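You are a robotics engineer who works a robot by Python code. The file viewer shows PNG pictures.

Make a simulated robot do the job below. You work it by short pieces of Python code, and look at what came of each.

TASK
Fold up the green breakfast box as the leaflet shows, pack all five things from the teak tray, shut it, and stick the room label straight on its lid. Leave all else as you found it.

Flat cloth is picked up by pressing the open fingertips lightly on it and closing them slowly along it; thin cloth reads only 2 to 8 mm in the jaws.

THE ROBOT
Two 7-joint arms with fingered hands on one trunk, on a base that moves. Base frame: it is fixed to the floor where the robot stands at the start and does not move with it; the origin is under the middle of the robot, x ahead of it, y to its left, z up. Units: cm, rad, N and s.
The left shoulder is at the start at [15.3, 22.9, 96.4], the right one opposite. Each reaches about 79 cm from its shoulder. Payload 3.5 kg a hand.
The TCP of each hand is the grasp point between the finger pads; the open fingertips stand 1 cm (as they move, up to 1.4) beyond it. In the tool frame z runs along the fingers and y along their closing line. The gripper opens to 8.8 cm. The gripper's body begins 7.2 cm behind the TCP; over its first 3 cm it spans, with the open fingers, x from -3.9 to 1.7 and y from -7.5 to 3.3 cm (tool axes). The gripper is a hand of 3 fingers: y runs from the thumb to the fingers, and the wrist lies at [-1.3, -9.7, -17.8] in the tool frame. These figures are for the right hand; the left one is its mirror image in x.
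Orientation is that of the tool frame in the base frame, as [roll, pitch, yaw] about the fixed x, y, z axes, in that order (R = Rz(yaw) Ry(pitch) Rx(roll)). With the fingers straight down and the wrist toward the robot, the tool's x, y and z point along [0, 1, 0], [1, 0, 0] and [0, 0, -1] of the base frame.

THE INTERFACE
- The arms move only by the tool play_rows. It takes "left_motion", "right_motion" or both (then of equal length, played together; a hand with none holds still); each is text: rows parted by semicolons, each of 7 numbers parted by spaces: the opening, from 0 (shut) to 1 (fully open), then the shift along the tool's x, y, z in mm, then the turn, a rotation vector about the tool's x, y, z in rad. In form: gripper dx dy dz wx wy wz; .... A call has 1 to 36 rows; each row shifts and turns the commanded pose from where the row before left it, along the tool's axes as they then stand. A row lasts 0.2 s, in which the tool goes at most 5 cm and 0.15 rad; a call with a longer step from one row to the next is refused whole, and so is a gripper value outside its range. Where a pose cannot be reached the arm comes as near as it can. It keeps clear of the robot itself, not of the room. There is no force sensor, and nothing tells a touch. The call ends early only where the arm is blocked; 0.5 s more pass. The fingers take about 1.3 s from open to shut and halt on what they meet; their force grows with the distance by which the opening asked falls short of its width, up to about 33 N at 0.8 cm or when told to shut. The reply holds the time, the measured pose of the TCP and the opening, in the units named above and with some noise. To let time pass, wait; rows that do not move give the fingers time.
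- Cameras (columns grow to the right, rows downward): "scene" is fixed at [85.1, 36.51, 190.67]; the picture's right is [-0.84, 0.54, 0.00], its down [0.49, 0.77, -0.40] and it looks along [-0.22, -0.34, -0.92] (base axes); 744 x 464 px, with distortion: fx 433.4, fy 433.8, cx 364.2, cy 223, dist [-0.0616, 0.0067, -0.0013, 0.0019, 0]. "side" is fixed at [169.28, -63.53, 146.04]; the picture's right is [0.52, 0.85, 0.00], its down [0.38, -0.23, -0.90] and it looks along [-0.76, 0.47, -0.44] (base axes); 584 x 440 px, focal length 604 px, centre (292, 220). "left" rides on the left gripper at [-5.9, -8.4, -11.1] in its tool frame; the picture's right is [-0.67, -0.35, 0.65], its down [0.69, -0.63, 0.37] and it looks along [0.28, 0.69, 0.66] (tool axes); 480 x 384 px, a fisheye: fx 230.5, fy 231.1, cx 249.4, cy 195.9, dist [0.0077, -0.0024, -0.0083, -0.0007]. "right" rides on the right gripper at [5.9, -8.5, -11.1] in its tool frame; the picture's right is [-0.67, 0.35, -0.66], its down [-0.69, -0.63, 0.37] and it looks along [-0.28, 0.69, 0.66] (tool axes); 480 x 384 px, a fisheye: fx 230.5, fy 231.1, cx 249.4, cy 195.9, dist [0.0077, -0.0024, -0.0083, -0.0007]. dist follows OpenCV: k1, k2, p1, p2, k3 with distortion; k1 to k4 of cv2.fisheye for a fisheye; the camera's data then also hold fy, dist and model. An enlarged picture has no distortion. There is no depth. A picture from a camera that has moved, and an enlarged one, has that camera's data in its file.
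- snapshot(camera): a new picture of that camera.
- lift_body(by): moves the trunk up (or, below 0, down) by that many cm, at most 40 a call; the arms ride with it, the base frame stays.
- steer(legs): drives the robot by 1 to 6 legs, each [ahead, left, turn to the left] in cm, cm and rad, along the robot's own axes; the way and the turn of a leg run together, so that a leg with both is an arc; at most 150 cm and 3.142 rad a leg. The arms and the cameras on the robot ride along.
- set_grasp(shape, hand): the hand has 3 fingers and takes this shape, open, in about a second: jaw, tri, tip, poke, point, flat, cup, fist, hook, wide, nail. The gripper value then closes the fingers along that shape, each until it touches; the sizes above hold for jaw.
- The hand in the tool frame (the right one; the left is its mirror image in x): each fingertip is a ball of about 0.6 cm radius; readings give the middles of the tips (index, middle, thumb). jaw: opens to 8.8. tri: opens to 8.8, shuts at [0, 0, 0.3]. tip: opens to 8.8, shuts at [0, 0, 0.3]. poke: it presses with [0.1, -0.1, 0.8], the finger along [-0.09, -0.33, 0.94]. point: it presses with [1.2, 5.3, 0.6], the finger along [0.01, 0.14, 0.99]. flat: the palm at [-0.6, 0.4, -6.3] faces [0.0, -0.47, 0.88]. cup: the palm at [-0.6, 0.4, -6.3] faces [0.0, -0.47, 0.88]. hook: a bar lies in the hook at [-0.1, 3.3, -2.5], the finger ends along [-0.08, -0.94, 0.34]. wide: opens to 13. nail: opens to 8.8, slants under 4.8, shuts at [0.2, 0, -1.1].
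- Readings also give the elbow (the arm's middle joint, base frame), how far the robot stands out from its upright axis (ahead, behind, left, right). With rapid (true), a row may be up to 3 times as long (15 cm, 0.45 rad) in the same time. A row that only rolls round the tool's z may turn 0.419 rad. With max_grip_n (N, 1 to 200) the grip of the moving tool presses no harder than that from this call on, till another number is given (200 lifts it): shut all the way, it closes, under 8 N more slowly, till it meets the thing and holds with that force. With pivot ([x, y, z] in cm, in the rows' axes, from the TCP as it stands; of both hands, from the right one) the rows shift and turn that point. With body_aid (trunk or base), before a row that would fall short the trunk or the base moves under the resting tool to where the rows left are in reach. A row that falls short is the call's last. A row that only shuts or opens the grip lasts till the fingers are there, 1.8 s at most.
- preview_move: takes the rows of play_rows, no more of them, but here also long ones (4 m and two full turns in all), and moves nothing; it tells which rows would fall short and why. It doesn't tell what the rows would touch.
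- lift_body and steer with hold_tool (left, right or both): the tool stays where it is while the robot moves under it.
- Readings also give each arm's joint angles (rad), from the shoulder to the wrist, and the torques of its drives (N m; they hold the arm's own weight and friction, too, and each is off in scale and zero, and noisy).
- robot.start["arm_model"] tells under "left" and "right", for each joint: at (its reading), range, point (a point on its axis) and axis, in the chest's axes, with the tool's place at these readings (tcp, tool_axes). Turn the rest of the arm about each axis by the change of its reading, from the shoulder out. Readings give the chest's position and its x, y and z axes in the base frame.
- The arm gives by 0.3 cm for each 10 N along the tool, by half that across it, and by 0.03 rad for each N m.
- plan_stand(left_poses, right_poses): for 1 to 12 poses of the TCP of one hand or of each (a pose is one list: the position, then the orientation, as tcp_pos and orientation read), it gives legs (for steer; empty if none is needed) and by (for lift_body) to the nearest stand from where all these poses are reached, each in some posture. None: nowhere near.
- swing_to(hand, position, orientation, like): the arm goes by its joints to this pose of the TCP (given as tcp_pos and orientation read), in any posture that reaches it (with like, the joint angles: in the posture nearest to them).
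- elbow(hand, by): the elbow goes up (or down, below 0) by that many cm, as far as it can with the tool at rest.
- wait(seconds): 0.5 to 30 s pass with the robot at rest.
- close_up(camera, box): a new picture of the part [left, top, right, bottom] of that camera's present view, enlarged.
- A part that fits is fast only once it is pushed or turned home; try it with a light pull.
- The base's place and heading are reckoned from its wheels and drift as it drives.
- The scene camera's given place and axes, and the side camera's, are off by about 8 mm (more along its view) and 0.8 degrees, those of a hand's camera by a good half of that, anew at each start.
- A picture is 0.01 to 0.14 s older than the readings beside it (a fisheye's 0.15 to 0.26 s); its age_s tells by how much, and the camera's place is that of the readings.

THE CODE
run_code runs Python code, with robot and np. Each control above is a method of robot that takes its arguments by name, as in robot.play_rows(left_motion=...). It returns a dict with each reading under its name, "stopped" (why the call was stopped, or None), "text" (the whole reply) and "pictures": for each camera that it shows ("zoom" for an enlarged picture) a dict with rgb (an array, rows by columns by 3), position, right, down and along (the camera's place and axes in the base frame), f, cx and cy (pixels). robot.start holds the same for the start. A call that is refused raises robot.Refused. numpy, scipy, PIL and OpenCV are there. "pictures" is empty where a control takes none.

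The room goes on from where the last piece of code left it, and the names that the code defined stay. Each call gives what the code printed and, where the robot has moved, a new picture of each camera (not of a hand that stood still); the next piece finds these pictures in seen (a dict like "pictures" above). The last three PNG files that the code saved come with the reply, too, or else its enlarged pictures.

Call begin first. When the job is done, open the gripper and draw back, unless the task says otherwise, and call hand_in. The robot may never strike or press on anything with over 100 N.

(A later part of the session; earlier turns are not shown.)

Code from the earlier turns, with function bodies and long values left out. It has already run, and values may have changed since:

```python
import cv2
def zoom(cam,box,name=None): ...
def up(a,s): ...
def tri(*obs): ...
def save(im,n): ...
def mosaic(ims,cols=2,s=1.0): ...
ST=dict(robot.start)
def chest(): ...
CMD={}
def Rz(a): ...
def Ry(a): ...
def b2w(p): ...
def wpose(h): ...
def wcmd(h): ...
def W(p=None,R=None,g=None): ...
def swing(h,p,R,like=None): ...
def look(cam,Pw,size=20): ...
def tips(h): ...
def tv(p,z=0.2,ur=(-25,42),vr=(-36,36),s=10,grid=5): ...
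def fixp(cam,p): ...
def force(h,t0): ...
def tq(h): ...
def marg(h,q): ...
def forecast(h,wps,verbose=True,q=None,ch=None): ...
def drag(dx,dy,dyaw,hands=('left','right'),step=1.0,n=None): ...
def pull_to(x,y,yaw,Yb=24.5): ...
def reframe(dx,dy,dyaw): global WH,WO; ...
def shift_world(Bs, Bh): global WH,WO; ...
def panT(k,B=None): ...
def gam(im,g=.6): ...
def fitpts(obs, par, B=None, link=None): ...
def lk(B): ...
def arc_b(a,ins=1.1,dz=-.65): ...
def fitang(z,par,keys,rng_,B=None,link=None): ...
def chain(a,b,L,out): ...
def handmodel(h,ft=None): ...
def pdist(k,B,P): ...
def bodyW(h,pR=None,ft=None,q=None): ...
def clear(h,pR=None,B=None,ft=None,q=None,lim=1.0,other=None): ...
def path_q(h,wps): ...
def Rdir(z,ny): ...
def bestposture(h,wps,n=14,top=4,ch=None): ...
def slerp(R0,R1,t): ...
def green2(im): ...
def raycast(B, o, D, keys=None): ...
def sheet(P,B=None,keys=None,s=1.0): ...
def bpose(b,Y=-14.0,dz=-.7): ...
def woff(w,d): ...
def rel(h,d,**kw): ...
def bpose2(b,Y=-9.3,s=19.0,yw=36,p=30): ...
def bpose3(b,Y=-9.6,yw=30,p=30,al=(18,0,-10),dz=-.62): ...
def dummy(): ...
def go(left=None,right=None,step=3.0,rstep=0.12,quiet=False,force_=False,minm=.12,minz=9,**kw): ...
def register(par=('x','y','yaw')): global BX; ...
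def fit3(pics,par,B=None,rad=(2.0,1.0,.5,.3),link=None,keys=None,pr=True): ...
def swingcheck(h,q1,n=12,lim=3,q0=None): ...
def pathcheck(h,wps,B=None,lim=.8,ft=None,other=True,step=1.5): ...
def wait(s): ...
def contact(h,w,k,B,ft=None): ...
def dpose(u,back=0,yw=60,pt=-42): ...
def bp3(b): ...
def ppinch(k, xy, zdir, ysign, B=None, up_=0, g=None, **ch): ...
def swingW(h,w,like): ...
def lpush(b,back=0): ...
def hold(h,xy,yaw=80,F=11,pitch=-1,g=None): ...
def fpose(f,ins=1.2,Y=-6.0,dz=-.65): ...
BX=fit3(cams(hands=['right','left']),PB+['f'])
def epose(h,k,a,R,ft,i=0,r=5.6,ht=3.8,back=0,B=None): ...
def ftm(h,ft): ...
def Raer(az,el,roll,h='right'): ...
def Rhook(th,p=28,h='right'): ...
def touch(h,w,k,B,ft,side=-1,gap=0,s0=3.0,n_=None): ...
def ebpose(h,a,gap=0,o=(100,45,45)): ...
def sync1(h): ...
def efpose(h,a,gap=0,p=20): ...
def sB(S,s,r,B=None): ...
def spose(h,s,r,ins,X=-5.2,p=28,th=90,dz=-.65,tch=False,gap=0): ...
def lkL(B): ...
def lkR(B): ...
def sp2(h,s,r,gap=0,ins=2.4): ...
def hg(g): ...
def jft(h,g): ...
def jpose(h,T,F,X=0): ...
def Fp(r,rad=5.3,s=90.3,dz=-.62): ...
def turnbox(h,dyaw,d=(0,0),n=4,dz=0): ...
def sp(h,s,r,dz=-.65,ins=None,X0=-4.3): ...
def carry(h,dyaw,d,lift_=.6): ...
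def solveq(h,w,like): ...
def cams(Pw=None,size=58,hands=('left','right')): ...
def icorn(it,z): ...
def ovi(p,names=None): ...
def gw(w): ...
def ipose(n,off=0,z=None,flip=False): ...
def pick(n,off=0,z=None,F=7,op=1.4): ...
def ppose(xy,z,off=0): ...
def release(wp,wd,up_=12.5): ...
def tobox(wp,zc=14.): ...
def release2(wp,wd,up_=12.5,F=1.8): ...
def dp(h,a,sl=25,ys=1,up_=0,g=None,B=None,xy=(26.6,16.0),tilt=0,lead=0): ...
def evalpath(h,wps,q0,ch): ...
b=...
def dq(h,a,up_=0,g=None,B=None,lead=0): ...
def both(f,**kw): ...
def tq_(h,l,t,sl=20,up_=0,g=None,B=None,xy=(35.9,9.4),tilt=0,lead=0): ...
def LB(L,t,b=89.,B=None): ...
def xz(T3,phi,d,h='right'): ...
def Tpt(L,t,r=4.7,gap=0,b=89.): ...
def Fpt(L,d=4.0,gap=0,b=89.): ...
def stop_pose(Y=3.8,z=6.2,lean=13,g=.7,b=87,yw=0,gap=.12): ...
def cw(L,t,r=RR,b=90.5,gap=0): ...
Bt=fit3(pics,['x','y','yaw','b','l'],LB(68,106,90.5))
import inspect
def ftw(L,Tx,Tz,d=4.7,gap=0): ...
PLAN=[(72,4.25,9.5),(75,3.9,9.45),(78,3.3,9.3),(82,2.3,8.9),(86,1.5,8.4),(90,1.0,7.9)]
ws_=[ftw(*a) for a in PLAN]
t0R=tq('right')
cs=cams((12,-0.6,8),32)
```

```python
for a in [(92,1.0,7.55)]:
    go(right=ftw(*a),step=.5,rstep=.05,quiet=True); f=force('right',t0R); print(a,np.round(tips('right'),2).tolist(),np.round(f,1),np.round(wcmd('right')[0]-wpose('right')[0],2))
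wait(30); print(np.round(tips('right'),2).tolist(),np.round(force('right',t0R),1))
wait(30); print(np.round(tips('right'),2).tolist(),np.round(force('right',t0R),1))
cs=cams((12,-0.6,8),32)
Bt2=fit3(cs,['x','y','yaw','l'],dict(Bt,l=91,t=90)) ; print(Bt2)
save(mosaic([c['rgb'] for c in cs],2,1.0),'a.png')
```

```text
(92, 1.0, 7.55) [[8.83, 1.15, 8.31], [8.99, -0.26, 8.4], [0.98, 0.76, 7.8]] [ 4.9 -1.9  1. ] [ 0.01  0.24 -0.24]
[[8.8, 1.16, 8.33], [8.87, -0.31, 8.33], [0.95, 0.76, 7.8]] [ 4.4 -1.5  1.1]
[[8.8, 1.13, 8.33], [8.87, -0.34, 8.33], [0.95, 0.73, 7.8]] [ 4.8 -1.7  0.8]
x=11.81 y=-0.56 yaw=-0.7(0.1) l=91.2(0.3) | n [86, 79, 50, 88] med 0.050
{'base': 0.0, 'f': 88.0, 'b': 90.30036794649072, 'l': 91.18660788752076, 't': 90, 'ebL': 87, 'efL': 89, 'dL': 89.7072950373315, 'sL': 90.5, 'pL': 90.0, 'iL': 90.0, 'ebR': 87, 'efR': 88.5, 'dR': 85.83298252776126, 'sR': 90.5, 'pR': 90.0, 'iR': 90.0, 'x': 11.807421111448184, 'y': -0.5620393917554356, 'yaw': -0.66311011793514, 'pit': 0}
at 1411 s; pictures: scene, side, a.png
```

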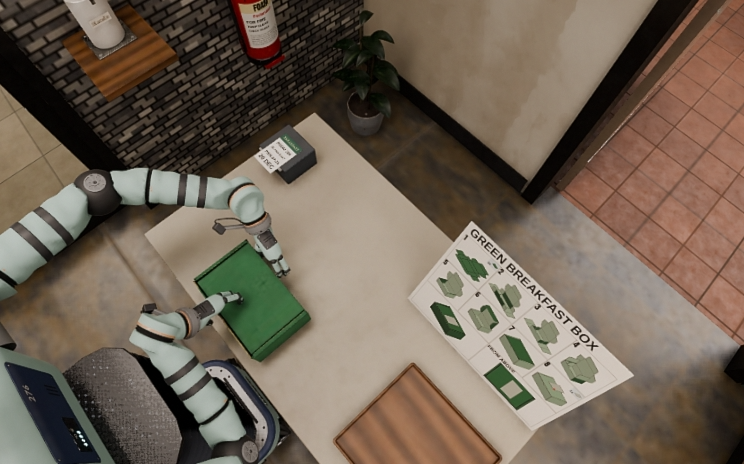

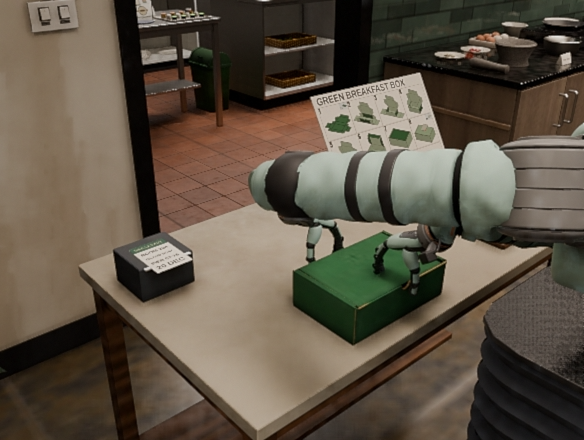

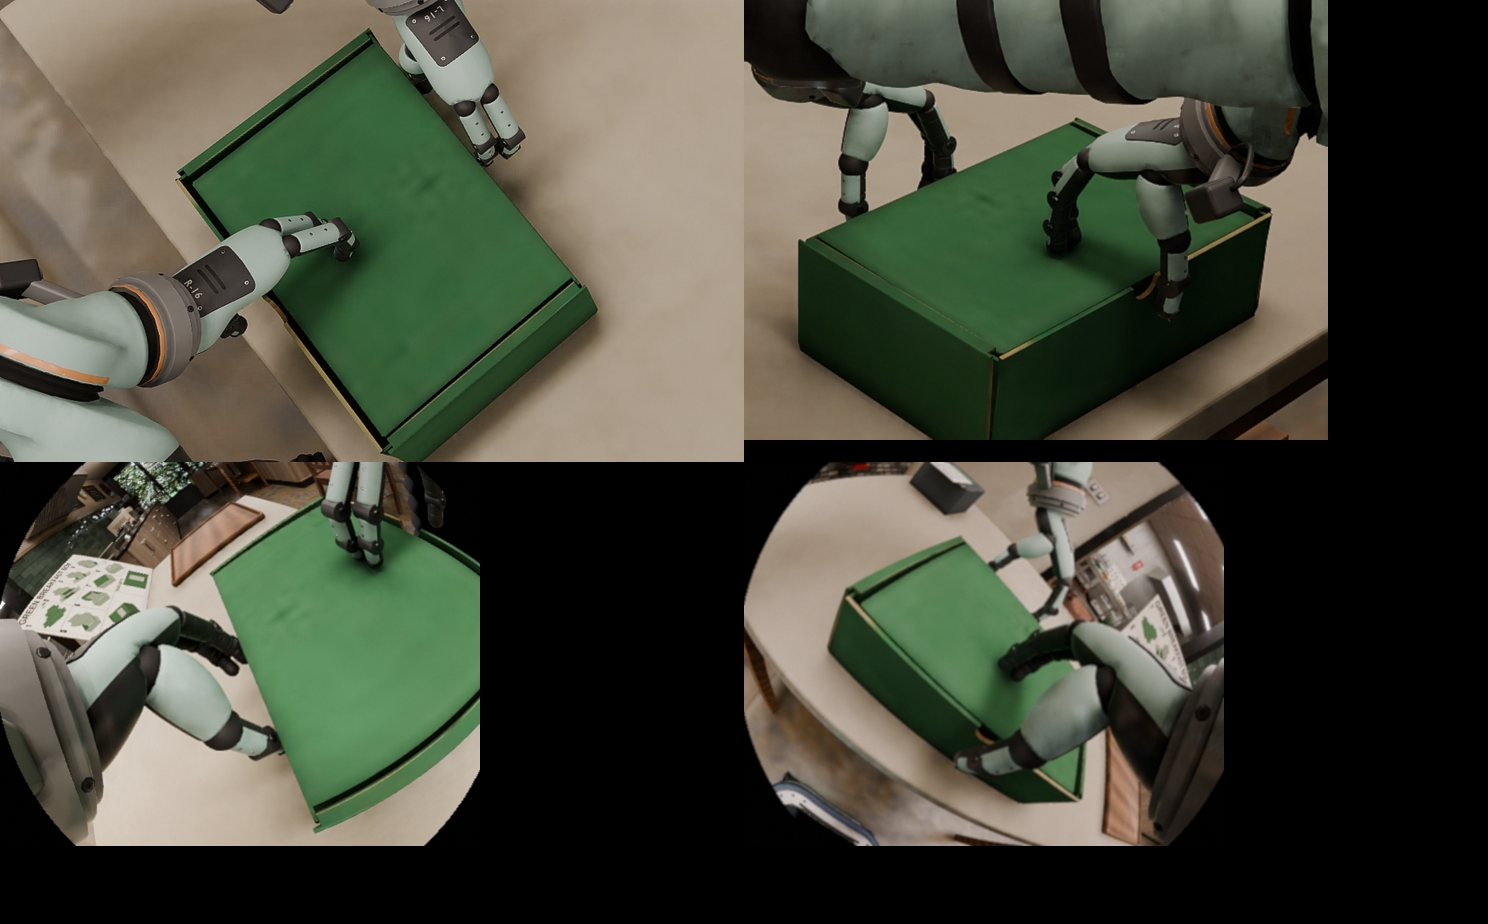

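```python
go(right=woff((CMD['right'][0],CMD['right'][1],None),[0,0,1.5]),step=.3,quiet=True)
wait(3)
print(np.round(tips('right'),2).tolist(),np.round(force('right',t0R),1))
cs=cams((12,-0.6,8),32)
Bt2=fit3(cs,['x','y','yaw','l'],dict(Bt2,l=89,t=90))
save(mosaic([c['rgb'] for c in cs],2,1.0),'a.png')
```

```text
[[8.86, 1.24, 9.56], [8.94, -0.41, 9.55], [1.01, 0.84, 9.06]] [ 4.6 -0.6 -3.7]
x=11.79 y=-0.56 yaw=-0.6(0.1) l=91.2(0.3) | n [82, 83, 50, 94] med 0.045
at 1415 s; pictures: scene, right, side, a.png
```

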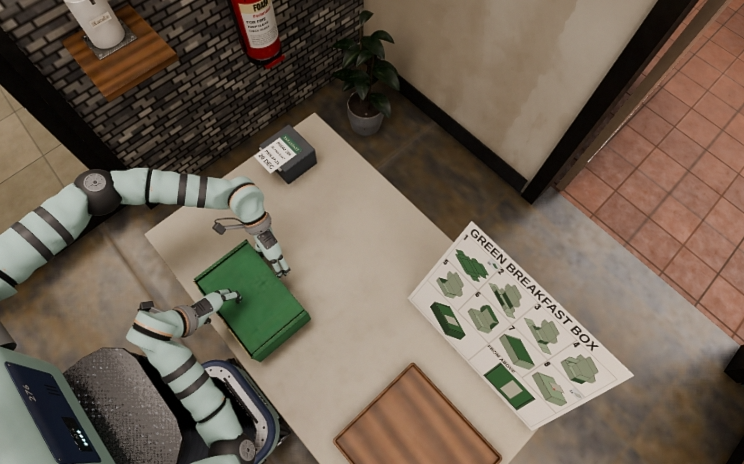

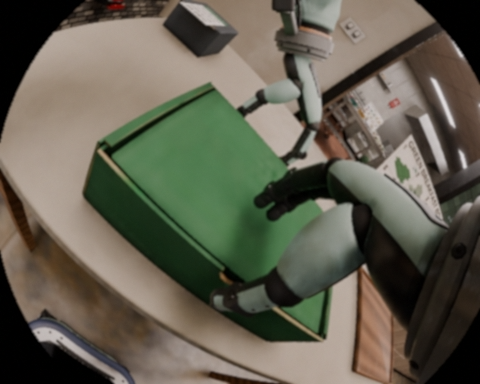

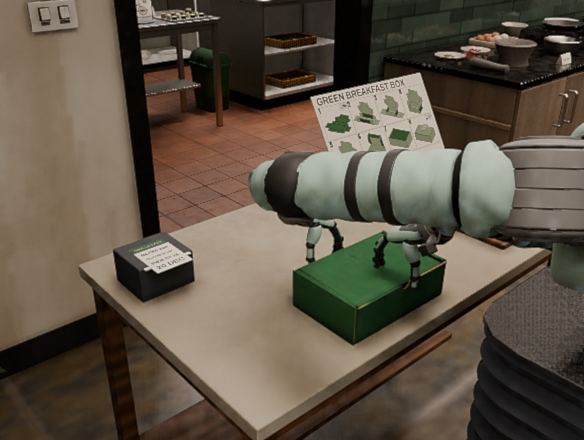

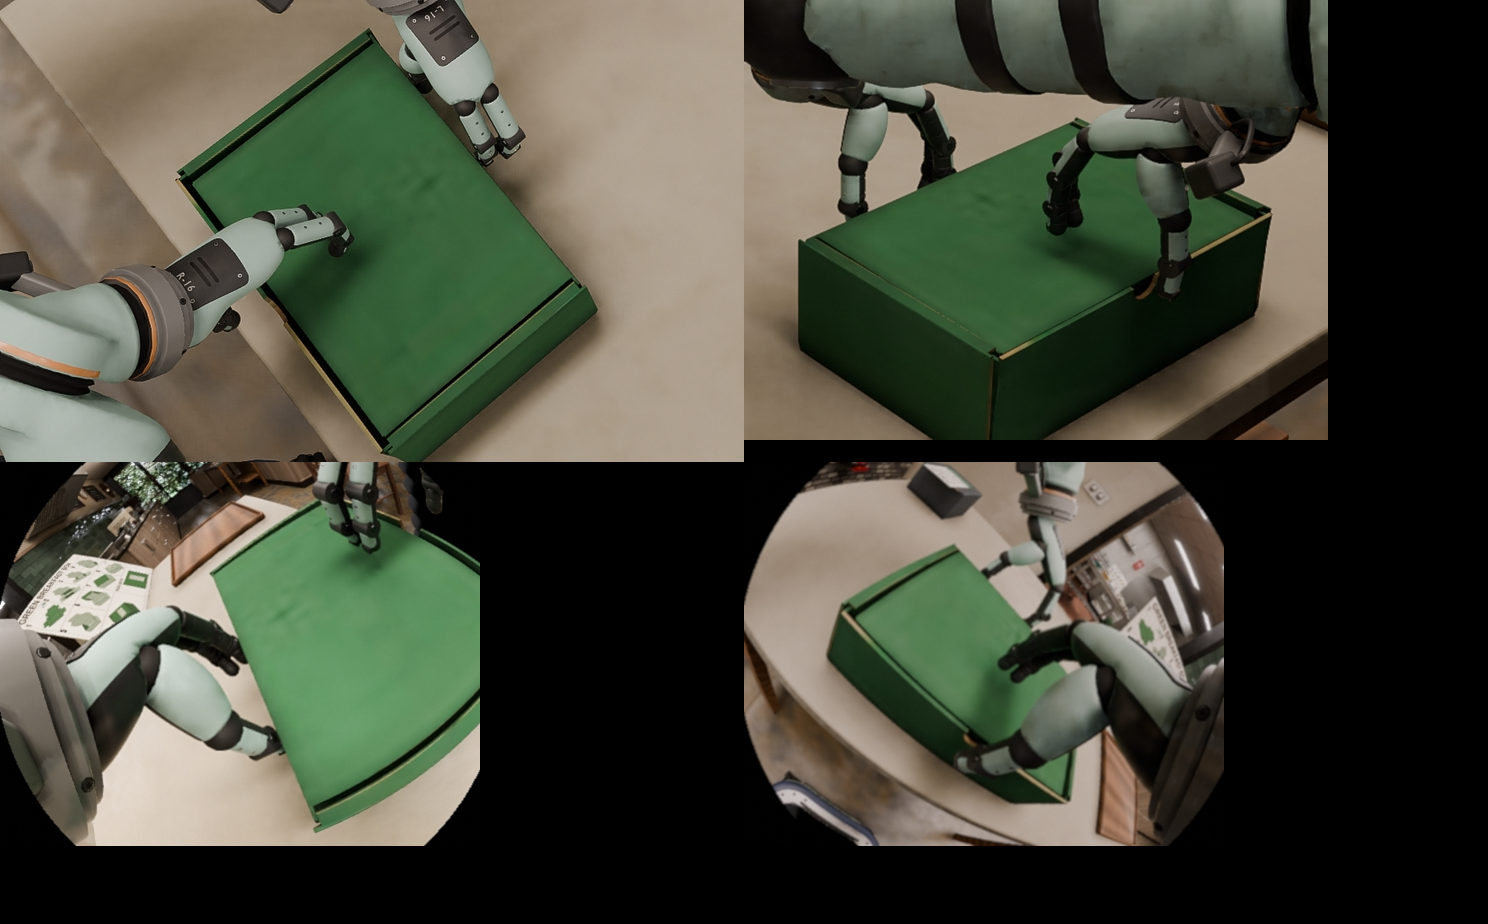

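```python
cl=(CMD['left'][0],CMD['left'][1],None); cr=(CMD['right'][0],CMD['right'][1],None)
wl=[woff(cl,[1.5,0,0]),woff(cl,[2,3,6]),woff(cl,[2,6,11])]
wr=[woff(cr,[0,0,4]),woff(cr,[0,-8,9])]
forecast('left',wl); forecast('right',wr)
go(left=wl,right=wr,quiet=True)
a=look('scene',(42,27,8),18); b=look('side',(42,27,8),18)
save(mosaic([a['rgb'],b['rgb']],2,1.3),'a.png')
```

```text
left {'margin': 0.85, 'joint': 4.0, 'row': 0.0, 'n': 6.0, 'elbowZ': 34.5, 'err': 0.17, 'sv': 5.7} end q [ 1.51  0.83 -1.54  1.08 -1.1   1.36  1.61] elbow [ 0.93 30.67 41.47]
right {'margin': -0.01, 'joint': 6.0, 'row': 5.0, 'n': 6.0, 'elbowZ': 13.4, 'err': 0.0, 'sv': 7.6} end q [ 0.51 -0.05 -0.69  2.25  0.96 -2.87  1.94] elbow [-14.56 -24.56  13.37]
right {'margin': -0.01, 'joint': 6.0, 'row': 5.0, 'n': 6.0, 'elbowZ': 13.4, 'err': 0.0, 'sv': 7.6} end q [ 0.51 -0.05 -0.69  2.25  0.96 -2.87  1.94] elbow [-14.56 -24.56  13.37]
Traceback (most recent call last):
  File "code208", line 5, in <module>
    go(left=wl,right=wr,quiet=True)
    ~~^^^^^^^^^^^^^^^^^^^^^^^^^^^^^
  File "code81", line 10, in go
    forecast(h,w); raise RuntimeError('forecast bad for '+h)
                   ^^^^^^^^^^^^^^^^^^^^^^^^^^^^^^^^^^^^^^^^^
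RuntimeError: forecast bad for right
at 1415 s; pictures: none, as the robot has not moved
```

```python
for d,R_ in [([3,-8,9],None),([6,-10,8],Ry(-10)),([8,-14,8],Ry(-15))]:
    p,R=wcmd('right'); w=[woff(cr,[0,0,4]),W(p+d,R if R_ is None else R_@R)]
    forecast('right',w)
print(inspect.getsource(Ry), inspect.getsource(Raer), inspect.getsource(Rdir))
```

```text
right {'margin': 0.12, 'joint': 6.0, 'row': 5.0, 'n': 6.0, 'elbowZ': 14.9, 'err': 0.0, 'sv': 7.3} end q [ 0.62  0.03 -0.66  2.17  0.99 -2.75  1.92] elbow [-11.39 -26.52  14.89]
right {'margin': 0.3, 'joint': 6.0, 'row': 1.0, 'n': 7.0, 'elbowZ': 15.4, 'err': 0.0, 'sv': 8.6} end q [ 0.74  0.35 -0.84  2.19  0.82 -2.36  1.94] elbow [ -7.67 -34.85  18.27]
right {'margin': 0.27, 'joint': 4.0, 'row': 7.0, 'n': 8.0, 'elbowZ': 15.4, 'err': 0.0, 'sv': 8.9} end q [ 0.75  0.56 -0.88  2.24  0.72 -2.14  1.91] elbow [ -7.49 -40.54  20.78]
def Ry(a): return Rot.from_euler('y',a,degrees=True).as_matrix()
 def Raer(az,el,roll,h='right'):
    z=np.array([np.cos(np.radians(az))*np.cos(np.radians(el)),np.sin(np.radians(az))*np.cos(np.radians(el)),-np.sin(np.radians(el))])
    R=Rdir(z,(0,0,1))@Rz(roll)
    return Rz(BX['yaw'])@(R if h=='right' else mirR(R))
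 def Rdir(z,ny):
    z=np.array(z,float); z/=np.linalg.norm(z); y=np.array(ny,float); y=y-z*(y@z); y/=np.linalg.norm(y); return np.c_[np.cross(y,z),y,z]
at 1415 s; pictures: none, as the robot has not moved
```

```python
p,R=wcmd('right'); wr=[woff(cr,[0,0,4]),W(p+[8,-14,8],Ry(-15)@R)]
go(left=wl,right=wr,quiet=True)
a=look('scene',(42,27,8),18); b=look('side',(42,27,8),18)
save(mosaic([a['rgb'],b['rgb']],2,1.3),'a.png')
c=look('scene',(46,-40,12),40); save(c['rgb'],'b.png')
```

```text
at 1418 s; pictures: scene, right, left, side, a.png, b.png
```

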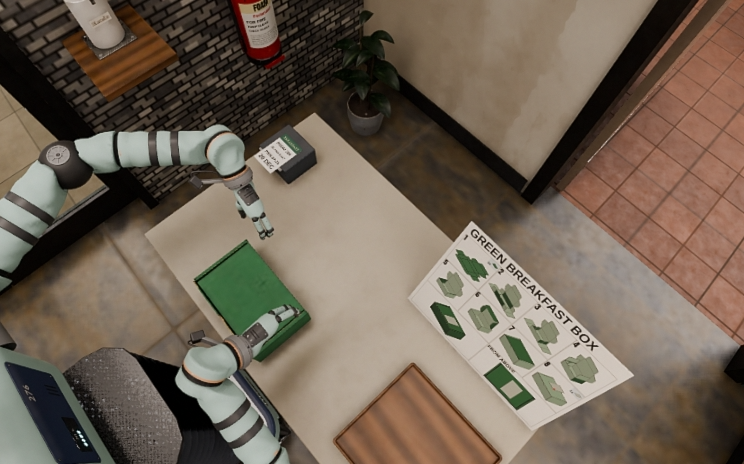

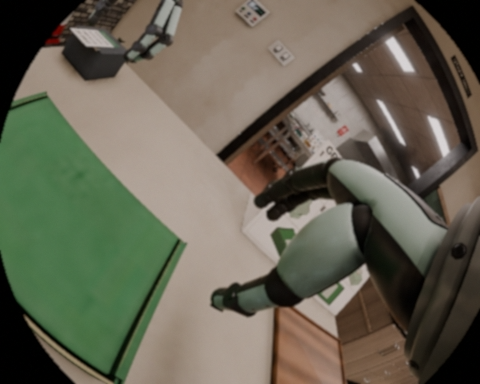

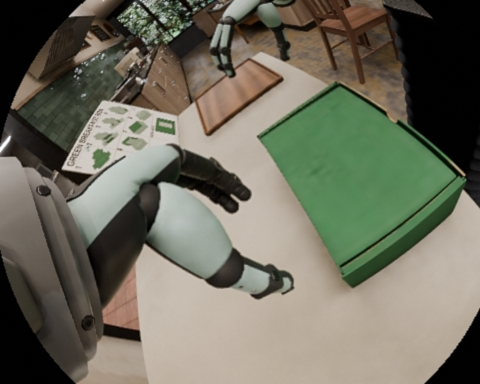

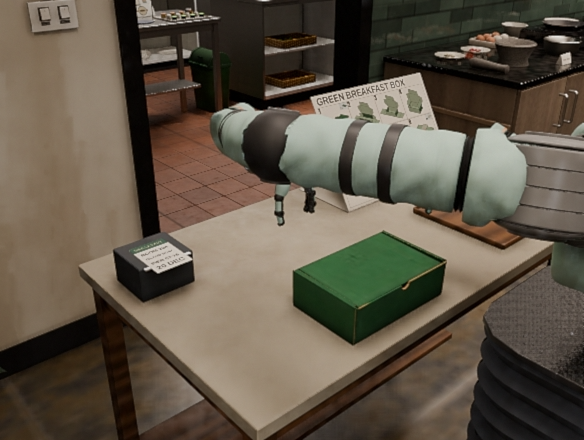

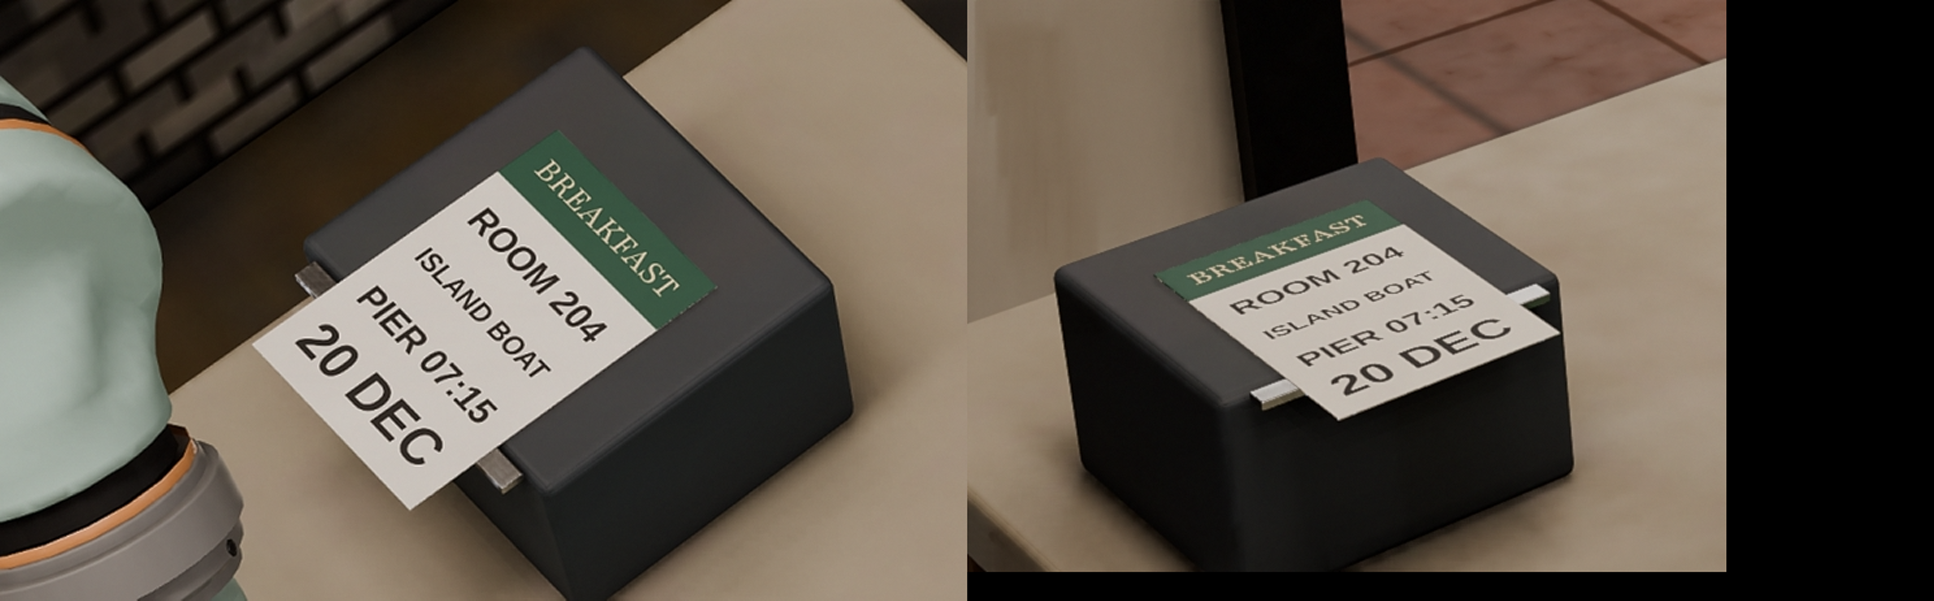

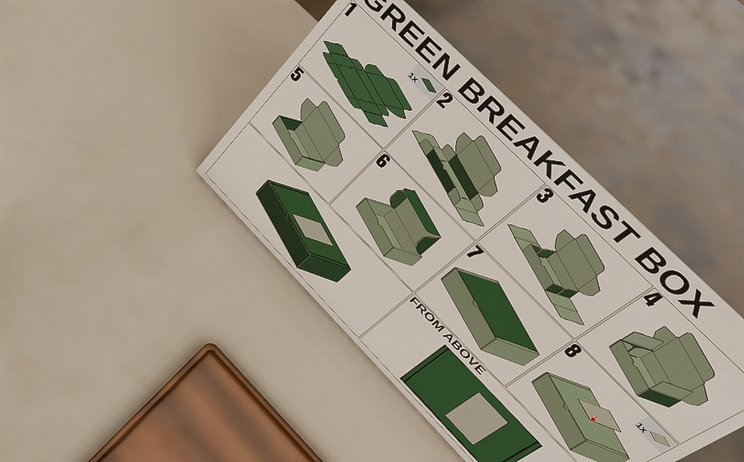

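```python
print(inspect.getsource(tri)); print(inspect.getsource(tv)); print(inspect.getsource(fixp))
ua=np.array([[253,344],[411,510],[717,288],[558,130]])/1.3
ub=(np.array([[1339,420],[1560,333],[1370,201],[1154,275]])-[967,0])/1.3
LC=[]
for u,v in zip(ua,ub):
    r_=tri([(a,u),(b,v)]) if len(inspect.signature(tri).parameters)==1 else tri(a,u,b,v)
    print(r_)
c=look('scene',(38,-48,7),24); save(up(c['rgb'],1.6) if True else c['rgb'],'b.png')
```

```text
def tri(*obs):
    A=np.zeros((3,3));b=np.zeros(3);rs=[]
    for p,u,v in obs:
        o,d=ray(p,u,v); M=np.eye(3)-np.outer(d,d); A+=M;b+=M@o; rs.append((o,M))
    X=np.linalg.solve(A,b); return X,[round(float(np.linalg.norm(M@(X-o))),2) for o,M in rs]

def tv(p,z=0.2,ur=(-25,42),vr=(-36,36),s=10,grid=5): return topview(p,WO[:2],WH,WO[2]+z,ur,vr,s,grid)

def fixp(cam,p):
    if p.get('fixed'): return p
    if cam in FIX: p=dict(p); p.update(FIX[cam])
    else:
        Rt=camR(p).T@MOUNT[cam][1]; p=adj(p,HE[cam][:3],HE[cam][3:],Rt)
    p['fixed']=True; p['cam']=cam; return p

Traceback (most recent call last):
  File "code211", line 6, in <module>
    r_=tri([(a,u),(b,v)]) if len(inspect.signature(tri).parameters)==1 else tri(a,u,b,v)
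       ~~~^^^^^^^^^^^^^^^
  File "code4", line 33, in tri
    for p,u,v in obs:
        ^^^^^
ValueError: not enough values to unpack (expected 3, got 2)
at 1418 s; pictures: none, as the robot has not moved
```

```python
LC=[]
for u,v in zip(ua,ub):
    X_3,e=tri((a,*u),(b,*v)); LC.append(b2w(X_3)); print(np.round(b2w(X_3),2),e)
LC=np.array(LC); print([round(np.linalg.norm(LC[i]-LC[(i+1)%4]),2) for i in range(4)])
# peel bar and printer corners
pa=np.array([[294,273],[507,488],[303,243],[545,492],[833,280],[582,46]])/1.3
pb=(np.array([[1262,403],[1550,292],[1222,405],[1558,279],[1381,157],[1055,270]])-[967,0])/1.3
for u,v in zip(pa,pb):
    X_3,e=tri((a,*u),(b,*v)); print(np.round(b2w(X_3),2),e)
c=look('scene',(38,-48,7),24); save(cv2.resize(c['rgb'],None,fx=1.6,fy=1.6,interpolation=cv2.INTER_CUBIC),'b.png')
```

```text
[36.1  30.79  7.42] [0.04, 0.04]
[36.14 23.17  7.44] [0.04, 0.04]
[47.47 23.17  7.43] [0.06, 0.06]
[47.46 30.8   7.45] [0.02, 0.02]
[np.float64(7.62), np.float64(11.33), np.float64(7.62), np.float64(11.37)]
[38.48 32.    7.39] [0.04, 0.04]
[38.66 21.95  7.35] [0.05, 0.05]
[39.37 32.82  7.22] [0.02, 0.02]
[39.43 21.18  7.21] [0.06, 0.06]
[50.25 21.17  7.27] [0.08, 0.08]
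[49.99 32.88  7.3 ] [0.01, 0.01]
at 1418 s; pictures: b.png
```

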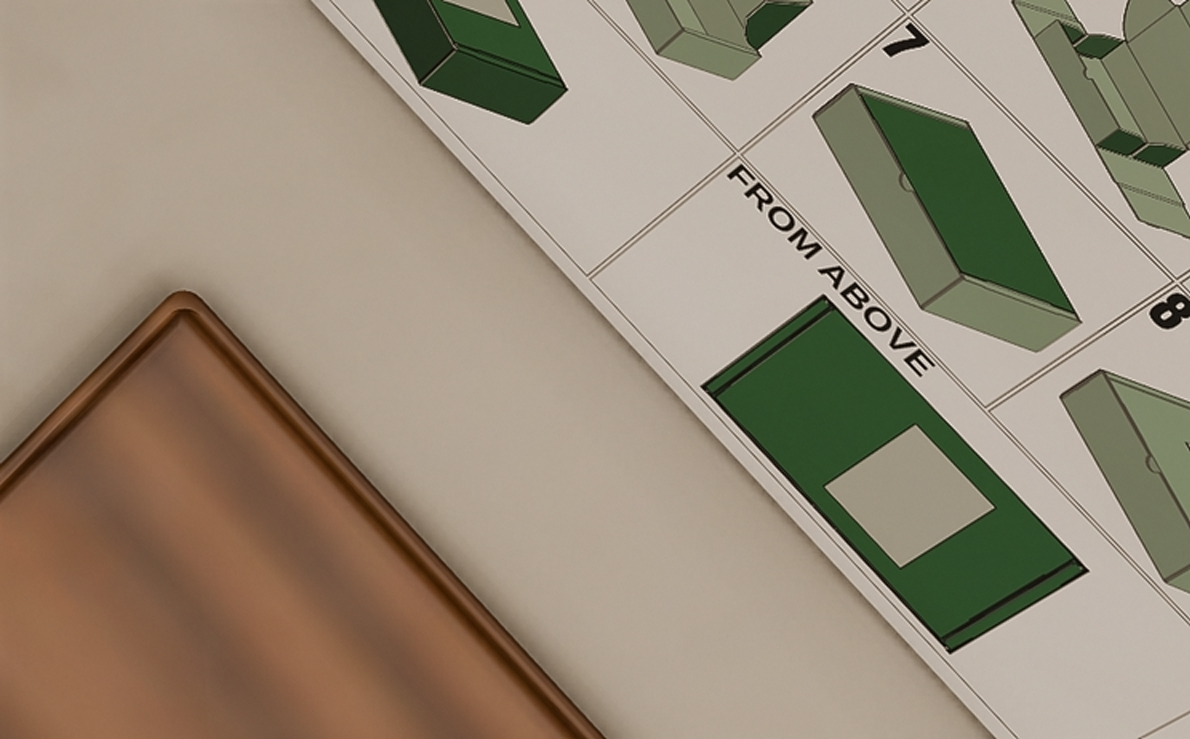

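```python
src=np.float32([[703,387],[825,296],[1087,571],[950,652]]); dst=np.float32([[-8.1,12.45],[8.1,12.45],[8.1,-12.45],[-8.1,-12.45]])
Hm=cv2.getPerspectiveTransform(src,dst); q_=cv2.perspectiveTransform(np.float32([[[824,487],[917,424],[995,507],[901,568]]]),Hm)[0]; print(q_,q_.mean(0))
for g in (0,.1,.2,.3,.5,1): print(g,np.round(jft('left',g),2).tolist())
```

```text
[[-5.86  1.81]
 [ 5.89  1.81]
 [ 5.83 -5.68]
 [-5.76 -5.78]] [ 0.02 -1.96]
0 [[-0.5, 0.66, 0.28], [0.95, 0.66, 0.28], [-0.0, -0.74, 0.15]]
0.1 [[-0.5, 1.08, 0.28], [0.95, 1.08, 0.28], [-0.0, -1.16, 0.15]]
0.2 [[-0.5, 1.51, 0.28], [0.95, 1.51, 0.28], [-0.0, -1.59, 0.15]]
0.3 [[-0.5, 1.94, 0.28], [0.95, 1.94, 0.28], [-0.0, -2.02, 0.15]]
0.5 [[-0.5, 2.78, 0.28], [0.95, 2.78, 0.28], [-0.0, -2.86, 0.15]]
1 [[-0.5, 4.91, 0.28], [0.95, 4.91, 0.28], [-0.0, -4.99, 0.15]]
at 1418 s; pictures: none, as the robot has not moved
```

```python
z1=zoom('scene',[470,356,550,414]); z2=zoom('scene',[415,295,485,350]); z3=zoom('scene',[522,360,592,412])
for n,z in (('a',z1),('b',z2),('c',z3)):
    print(z['rgb'].shape); save(cv2.resize(z['rgb'],None,fx=2,fy=2,interpolation=cv2.INTER_CUBIC),n+'.png')
```

```text
(462, 744, 3)
(462, 744, 3)
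(462, 744, 3)
at 1418 s; pictures: a.png, b.png, c.png
```

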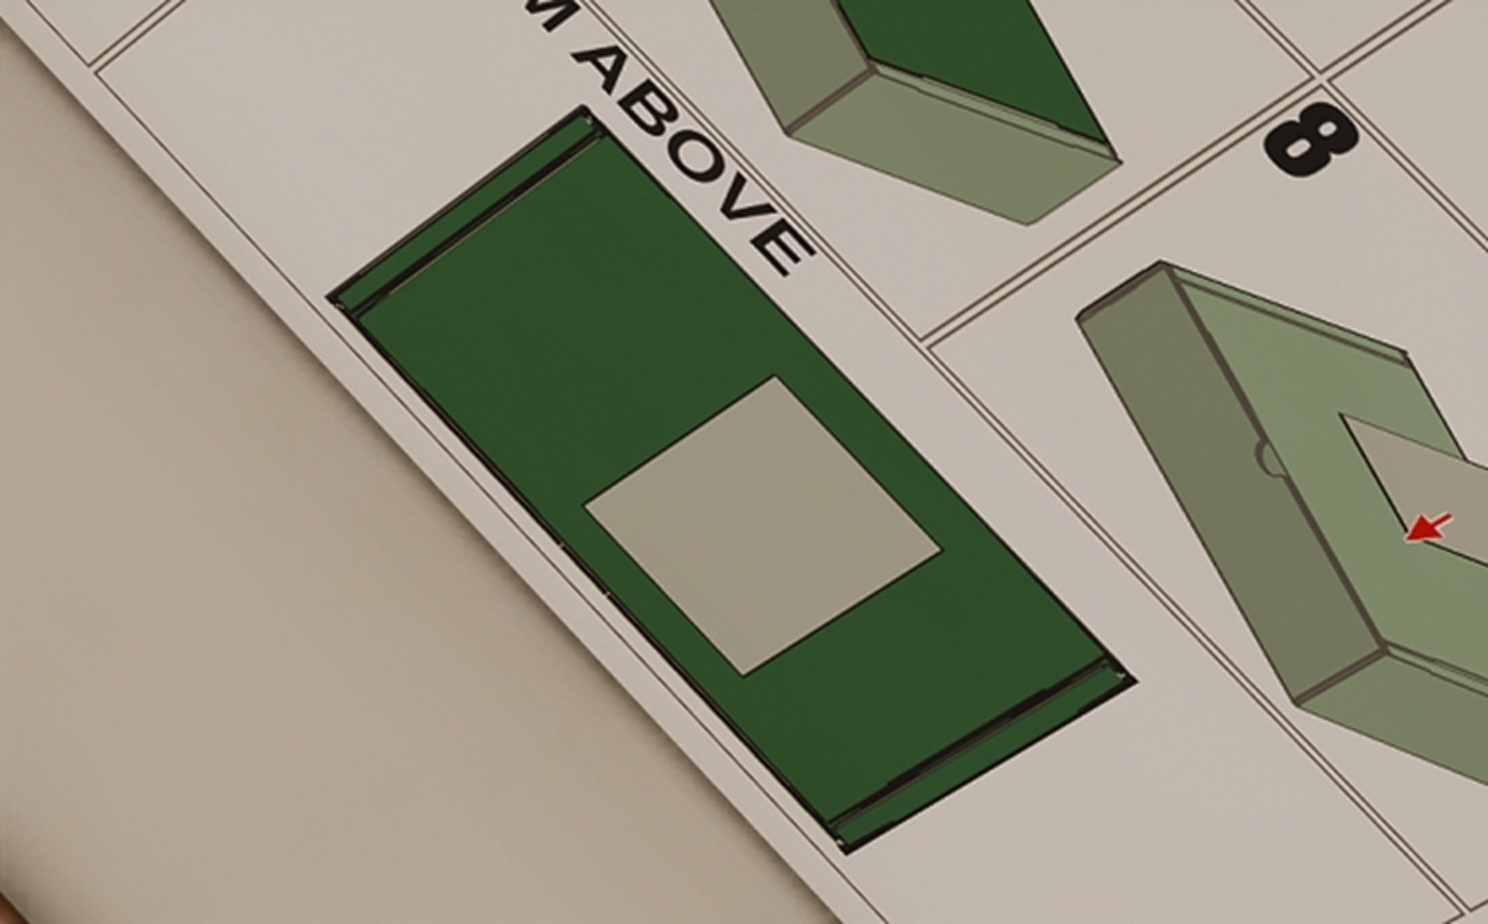

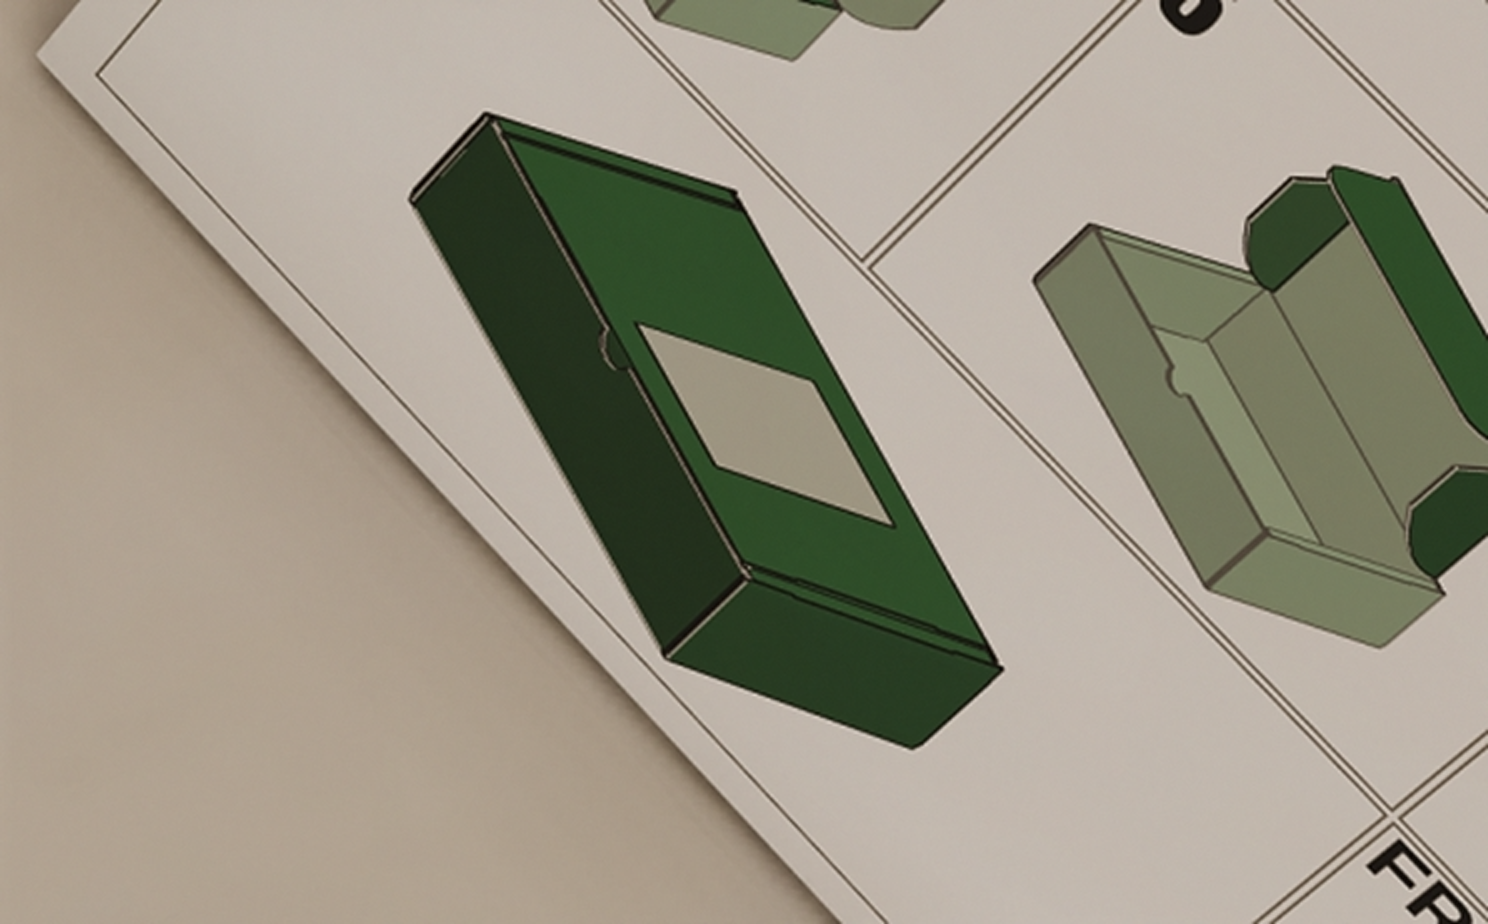

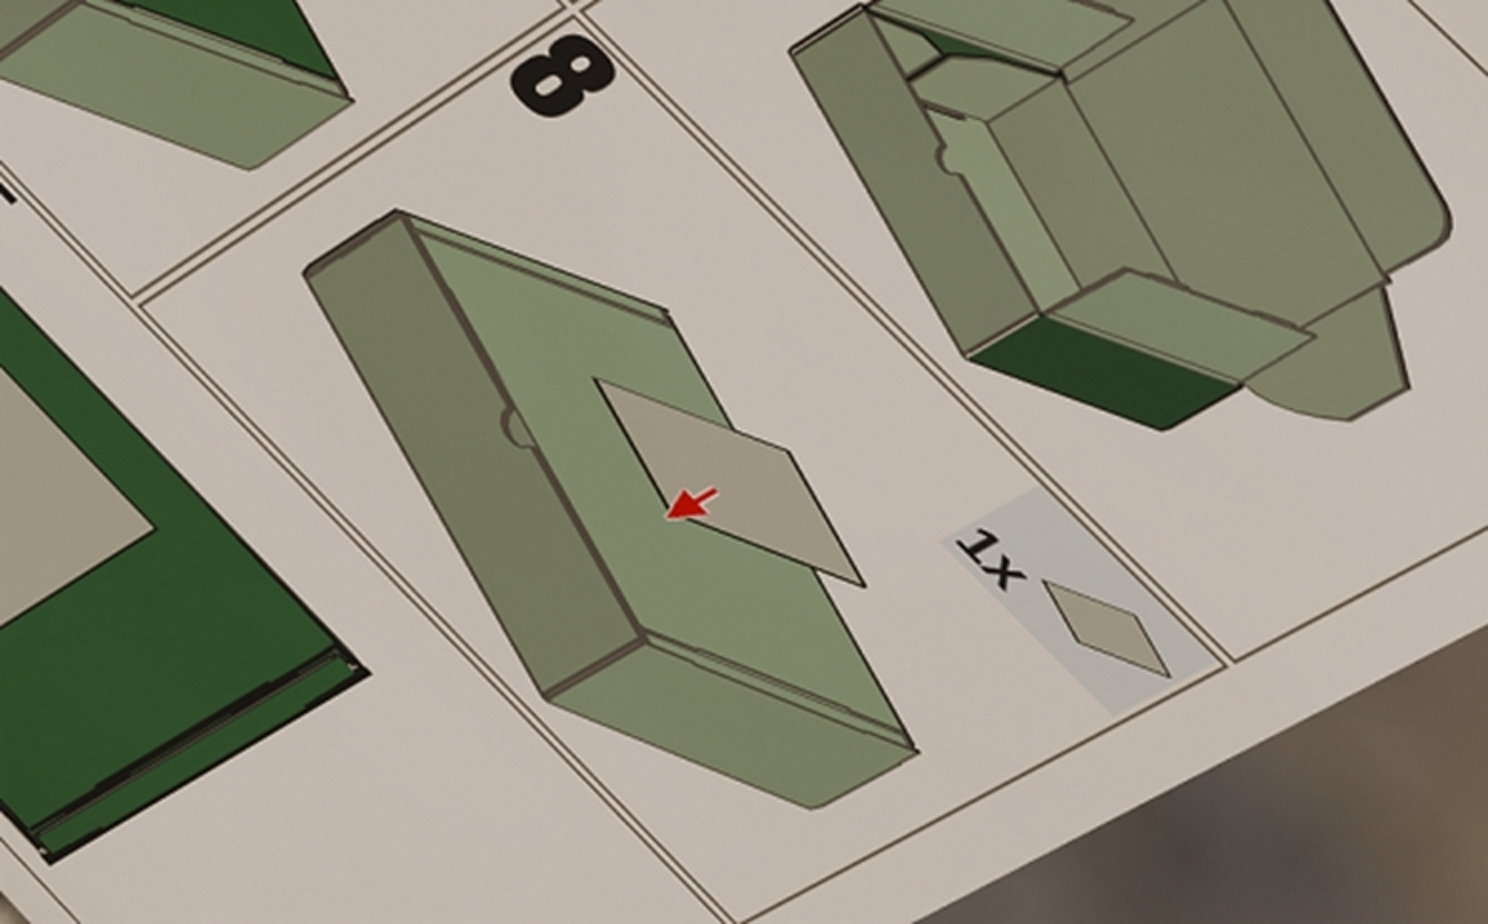

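```python
src=np.float32([[326,297],[584,104],[1137,682],[847,855]]); dst=np.float32([[-8.1,12.5],[8.1,12.5],[8.1,-12.5],[-8.1,-12.5]])
Hm=cv2.getPerspectiveTransform(src,dst)
q_=cv2.perspectiveTransform(np.float32([[[584,505],[775,375],[942,550],[743,677],[561,546],[607,595],[358,318],[606,135],[1106,657],[829,824]]]),Hm)[0]; print(q_,q_[:4].mean(0),q_[4:6].mean(0),q_[6:].mean(0))
S_=np.array([[0,-40,600],[-40,0,400],[0,0,1.]])@Hm
img=cv2.warpPerspective(cv2.resize(z1['rgb'],None,fx=2,fy=2,interpolation=cv2.INTER_CUBIC),S_,(1200,800)); cv2.line(img,(600,0),(600,800),(255,0,0),1); cv2.line(img,(0,400),(1200,400),(255,0,0),1); save(img,'a.png')
```

```text
[[ -5.68   1.82]
 [  5.72   1.81]
 [  5.73  -5.76]
 [ -5.76  -5.78]
 [ -8.     1.12]
 [ -8.    -1.08]
 [ -7.62  11.28]
 [  7.83  11.27]
 [  7.86 -11.34]
 [ -7.69 -11.33]] [ 0.   -1.98] [-8.    0.02] [ 0.09 -0.03]
at 1418 s; pictures: a.png
```

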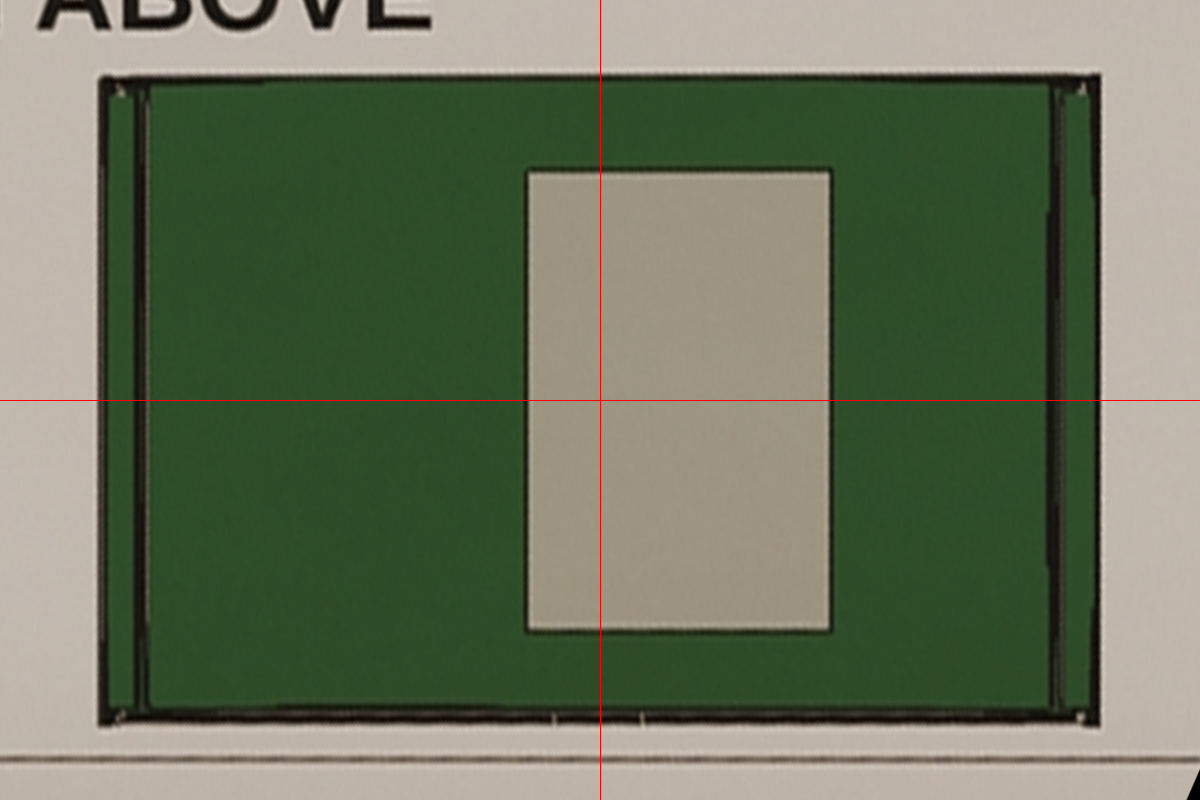

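```python
BX.update(x=11.8,y=-0.57,yaw=-0.65,b=90.3,l=91.0,t=90,dL=90,dR=90)
LL,LWd=11.38,7.62
LN=np.array([36.12,26.98,7.43])   # near-edge middle on the printer
def Rg(az,el=0): return Rz(az)@Ry(el)@Rdir((1,0,0),(0,0,-1))
def pickw(az,d=1.1,off=(0,0,0),g=None,el=0): R_=Rg(az,el); return W(LN+[d,0,0]+np.array(off)-R_@[0,0,.25],R_,g)
def farpt(): return np.array([BX['x'],BX['y'],8.0])+Rz(BX['yaw'])@[LL/2,-1.97,0]
def layw(az,th,d=1.1,off=(0,0,0),g=None,el=0):
    Rl=Rz(BX['yaw'])@Ry(th); R_=Rl@Rg(az,el); return W(farpt()+Rl@[-(LL-d),0,0]+np.array(off)-R_@[0,0,.25],R_,g)
print(ST['trunk travel left (down, up)'],b2w(ST['chest position']))
for az in (0,-20,-40,-60):
    print('az',az)
    wps=[pickw(az,off=(-6,0,0)),pickw(az),pickw(az,off=(-8,0,5)),layw(az,20,off=(0,0,5)),layw(az,20),layw(az,20,off=(-5,0,0))]
    r_=bestposture('left',wps,top=2)
```

```text
[-27.9, 17.6] [-32.49  -5.29  40.18]
az 0
  start [ 1.36  1.   -2.    1.48  0.17 -0.67 -0.81] end [ 1.74  0.34 -1.93  2.24  1.32 -1.72 -0.15] margin 0.28 elbowZ 37 sv 7.7
  start [ 0.92  1.02 -1.29  1.48  0.38 -0.71 -1.49] end [ 1.1   0.43 -1.46  2.24  1.36 -2.38 -0.36] margin 0.27 elbowZ 26 sv 6.8
az -20
  start [ 1.14  1.11 -1.68  1.37 -0.29 -0.16 -1.08] end [ 1.7   0.54 -2.02  2.37  0.85 -1.44 -0.45] margin 0.14 elbowZ 33 sv 5.4
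  start [ 1.08  1.11 -1.59  1.38 -0.02 -0.15 -1.41] end [ 1.49  0.62 -1.85  2.38  0.9  -1.57 -0.62] margin 0.13 elbowZ 34 sv 6.6
az -40
  start [ 1.02  1.07 -1.47  1.1  -0.32  0.44 -1.68] end [ 1.72  0.73 -2.17  2.39  0.34 -0.97 -0.71] margin 0.13 elbowZ 30 sv 3.3
  start [ 1.16  1.07 -1.75  1.1   0.16  0.45 -2.01] end [ 1.42  0.87 -1.87  2.4   0.55 -1.04 -1.11] margin 0.12 elbowZ 32 sv 3.4
az -60
at 1418 s; pictures: none, as the robot has not moved
```

```python
AZ=-8
pre=pickw(AZ,off=(-10,0,10))
wps=[pre,pickw(AZ,off=(-5,0,0)),pickw(AZ),pickw(AZ,off=(-8,0,5)),layw(AZ,20,off=(0,0,5)),layw(AZ,20),layw(AZ,20,off=(-4,0,0))]
r_=bestposture('left',wps,top=4)
q0=r_[0][1]
mm,ez,sv_,er,qs=evalpath('left',wps,q0,chest())
for q,w in zip(qs,wps): print(np.round(q,2),marg('left',q),clear('left',(w[0],w[1]),BX,jft('left',0.0),q,2.5))
print(wpose('left')[0]); swingcheck('left',q0)
print([ (round(j['range'][0],2),round(j['range'][1],2)) for j in robot.start['arm_model']['left']['joints']] if 'joints' in robot.start['arm_model']['left'] else robot.start['arm_model']['left'].keys())
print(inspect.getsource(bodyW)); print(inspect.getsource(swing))
```

```text
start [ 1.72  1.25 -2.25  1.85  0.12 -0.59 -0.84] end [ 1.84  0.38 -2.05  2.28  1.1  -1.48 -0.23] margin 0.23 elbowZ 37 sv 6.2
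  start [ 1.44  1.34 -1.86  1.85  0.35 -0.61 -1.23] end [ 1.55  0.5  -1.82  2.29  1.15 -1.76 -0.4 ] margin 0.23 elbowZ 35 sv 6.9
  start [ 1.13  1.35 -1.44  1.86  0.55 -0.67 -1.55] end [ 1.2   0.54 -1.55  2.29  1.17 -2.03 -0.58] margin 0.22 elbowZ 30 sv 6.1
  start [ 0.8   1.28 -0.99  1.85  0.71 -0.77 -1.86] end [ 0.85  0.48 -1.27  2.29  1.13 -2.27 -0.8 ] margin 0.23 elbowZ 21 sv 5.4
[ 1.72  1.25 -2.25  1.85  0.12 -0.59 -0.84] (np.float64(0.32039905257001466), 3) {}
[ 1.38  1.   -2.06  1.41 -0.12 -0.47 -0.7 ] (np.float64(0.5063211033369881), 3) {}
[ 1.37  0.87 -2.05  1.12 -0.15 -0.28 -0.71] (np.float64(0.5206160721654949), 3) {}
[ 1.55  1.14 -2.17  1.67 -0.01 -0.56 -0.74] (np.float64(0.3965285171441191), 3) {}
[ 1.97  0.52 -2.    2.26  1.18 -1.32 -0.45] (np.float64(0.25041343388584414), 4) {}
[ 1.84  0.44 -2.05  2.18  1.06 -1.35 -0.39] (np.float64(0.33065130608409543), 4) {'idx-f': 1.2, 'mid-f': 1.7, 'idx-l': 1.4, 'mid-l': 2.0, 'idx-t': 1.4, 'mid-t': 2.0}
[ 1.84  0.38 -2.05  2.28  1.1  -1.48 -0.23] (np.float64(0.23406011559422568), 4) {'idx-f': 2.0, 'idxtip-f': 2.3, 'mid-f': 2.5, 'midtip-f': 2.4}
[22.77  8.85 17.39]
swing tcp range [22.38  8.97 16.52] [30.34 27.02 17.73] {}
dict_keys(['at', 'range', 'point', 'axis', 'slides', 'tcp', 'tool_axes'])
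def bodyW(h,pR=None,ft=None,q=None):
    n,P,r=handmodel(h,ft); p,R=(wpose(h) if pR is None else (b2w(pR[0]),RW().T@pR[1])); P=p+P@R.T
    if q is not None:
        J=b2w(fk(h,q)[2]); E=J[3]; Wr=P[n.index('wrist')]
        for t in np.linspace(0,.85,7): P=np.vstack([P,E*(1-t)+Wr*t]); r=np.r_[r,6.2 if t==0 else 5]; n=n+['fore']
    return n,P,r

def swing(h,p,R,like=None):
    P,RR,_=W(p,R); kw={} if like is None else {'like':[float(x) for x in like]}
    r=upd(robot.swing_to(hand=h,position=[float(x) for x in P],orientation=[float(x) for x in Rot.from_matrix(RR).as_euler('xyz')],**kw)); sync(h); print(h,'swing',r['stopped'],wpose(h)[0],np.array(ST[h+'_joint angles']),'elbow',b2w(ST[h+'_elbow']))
at 1418 s; pictures: none, as the robot has not moved
```

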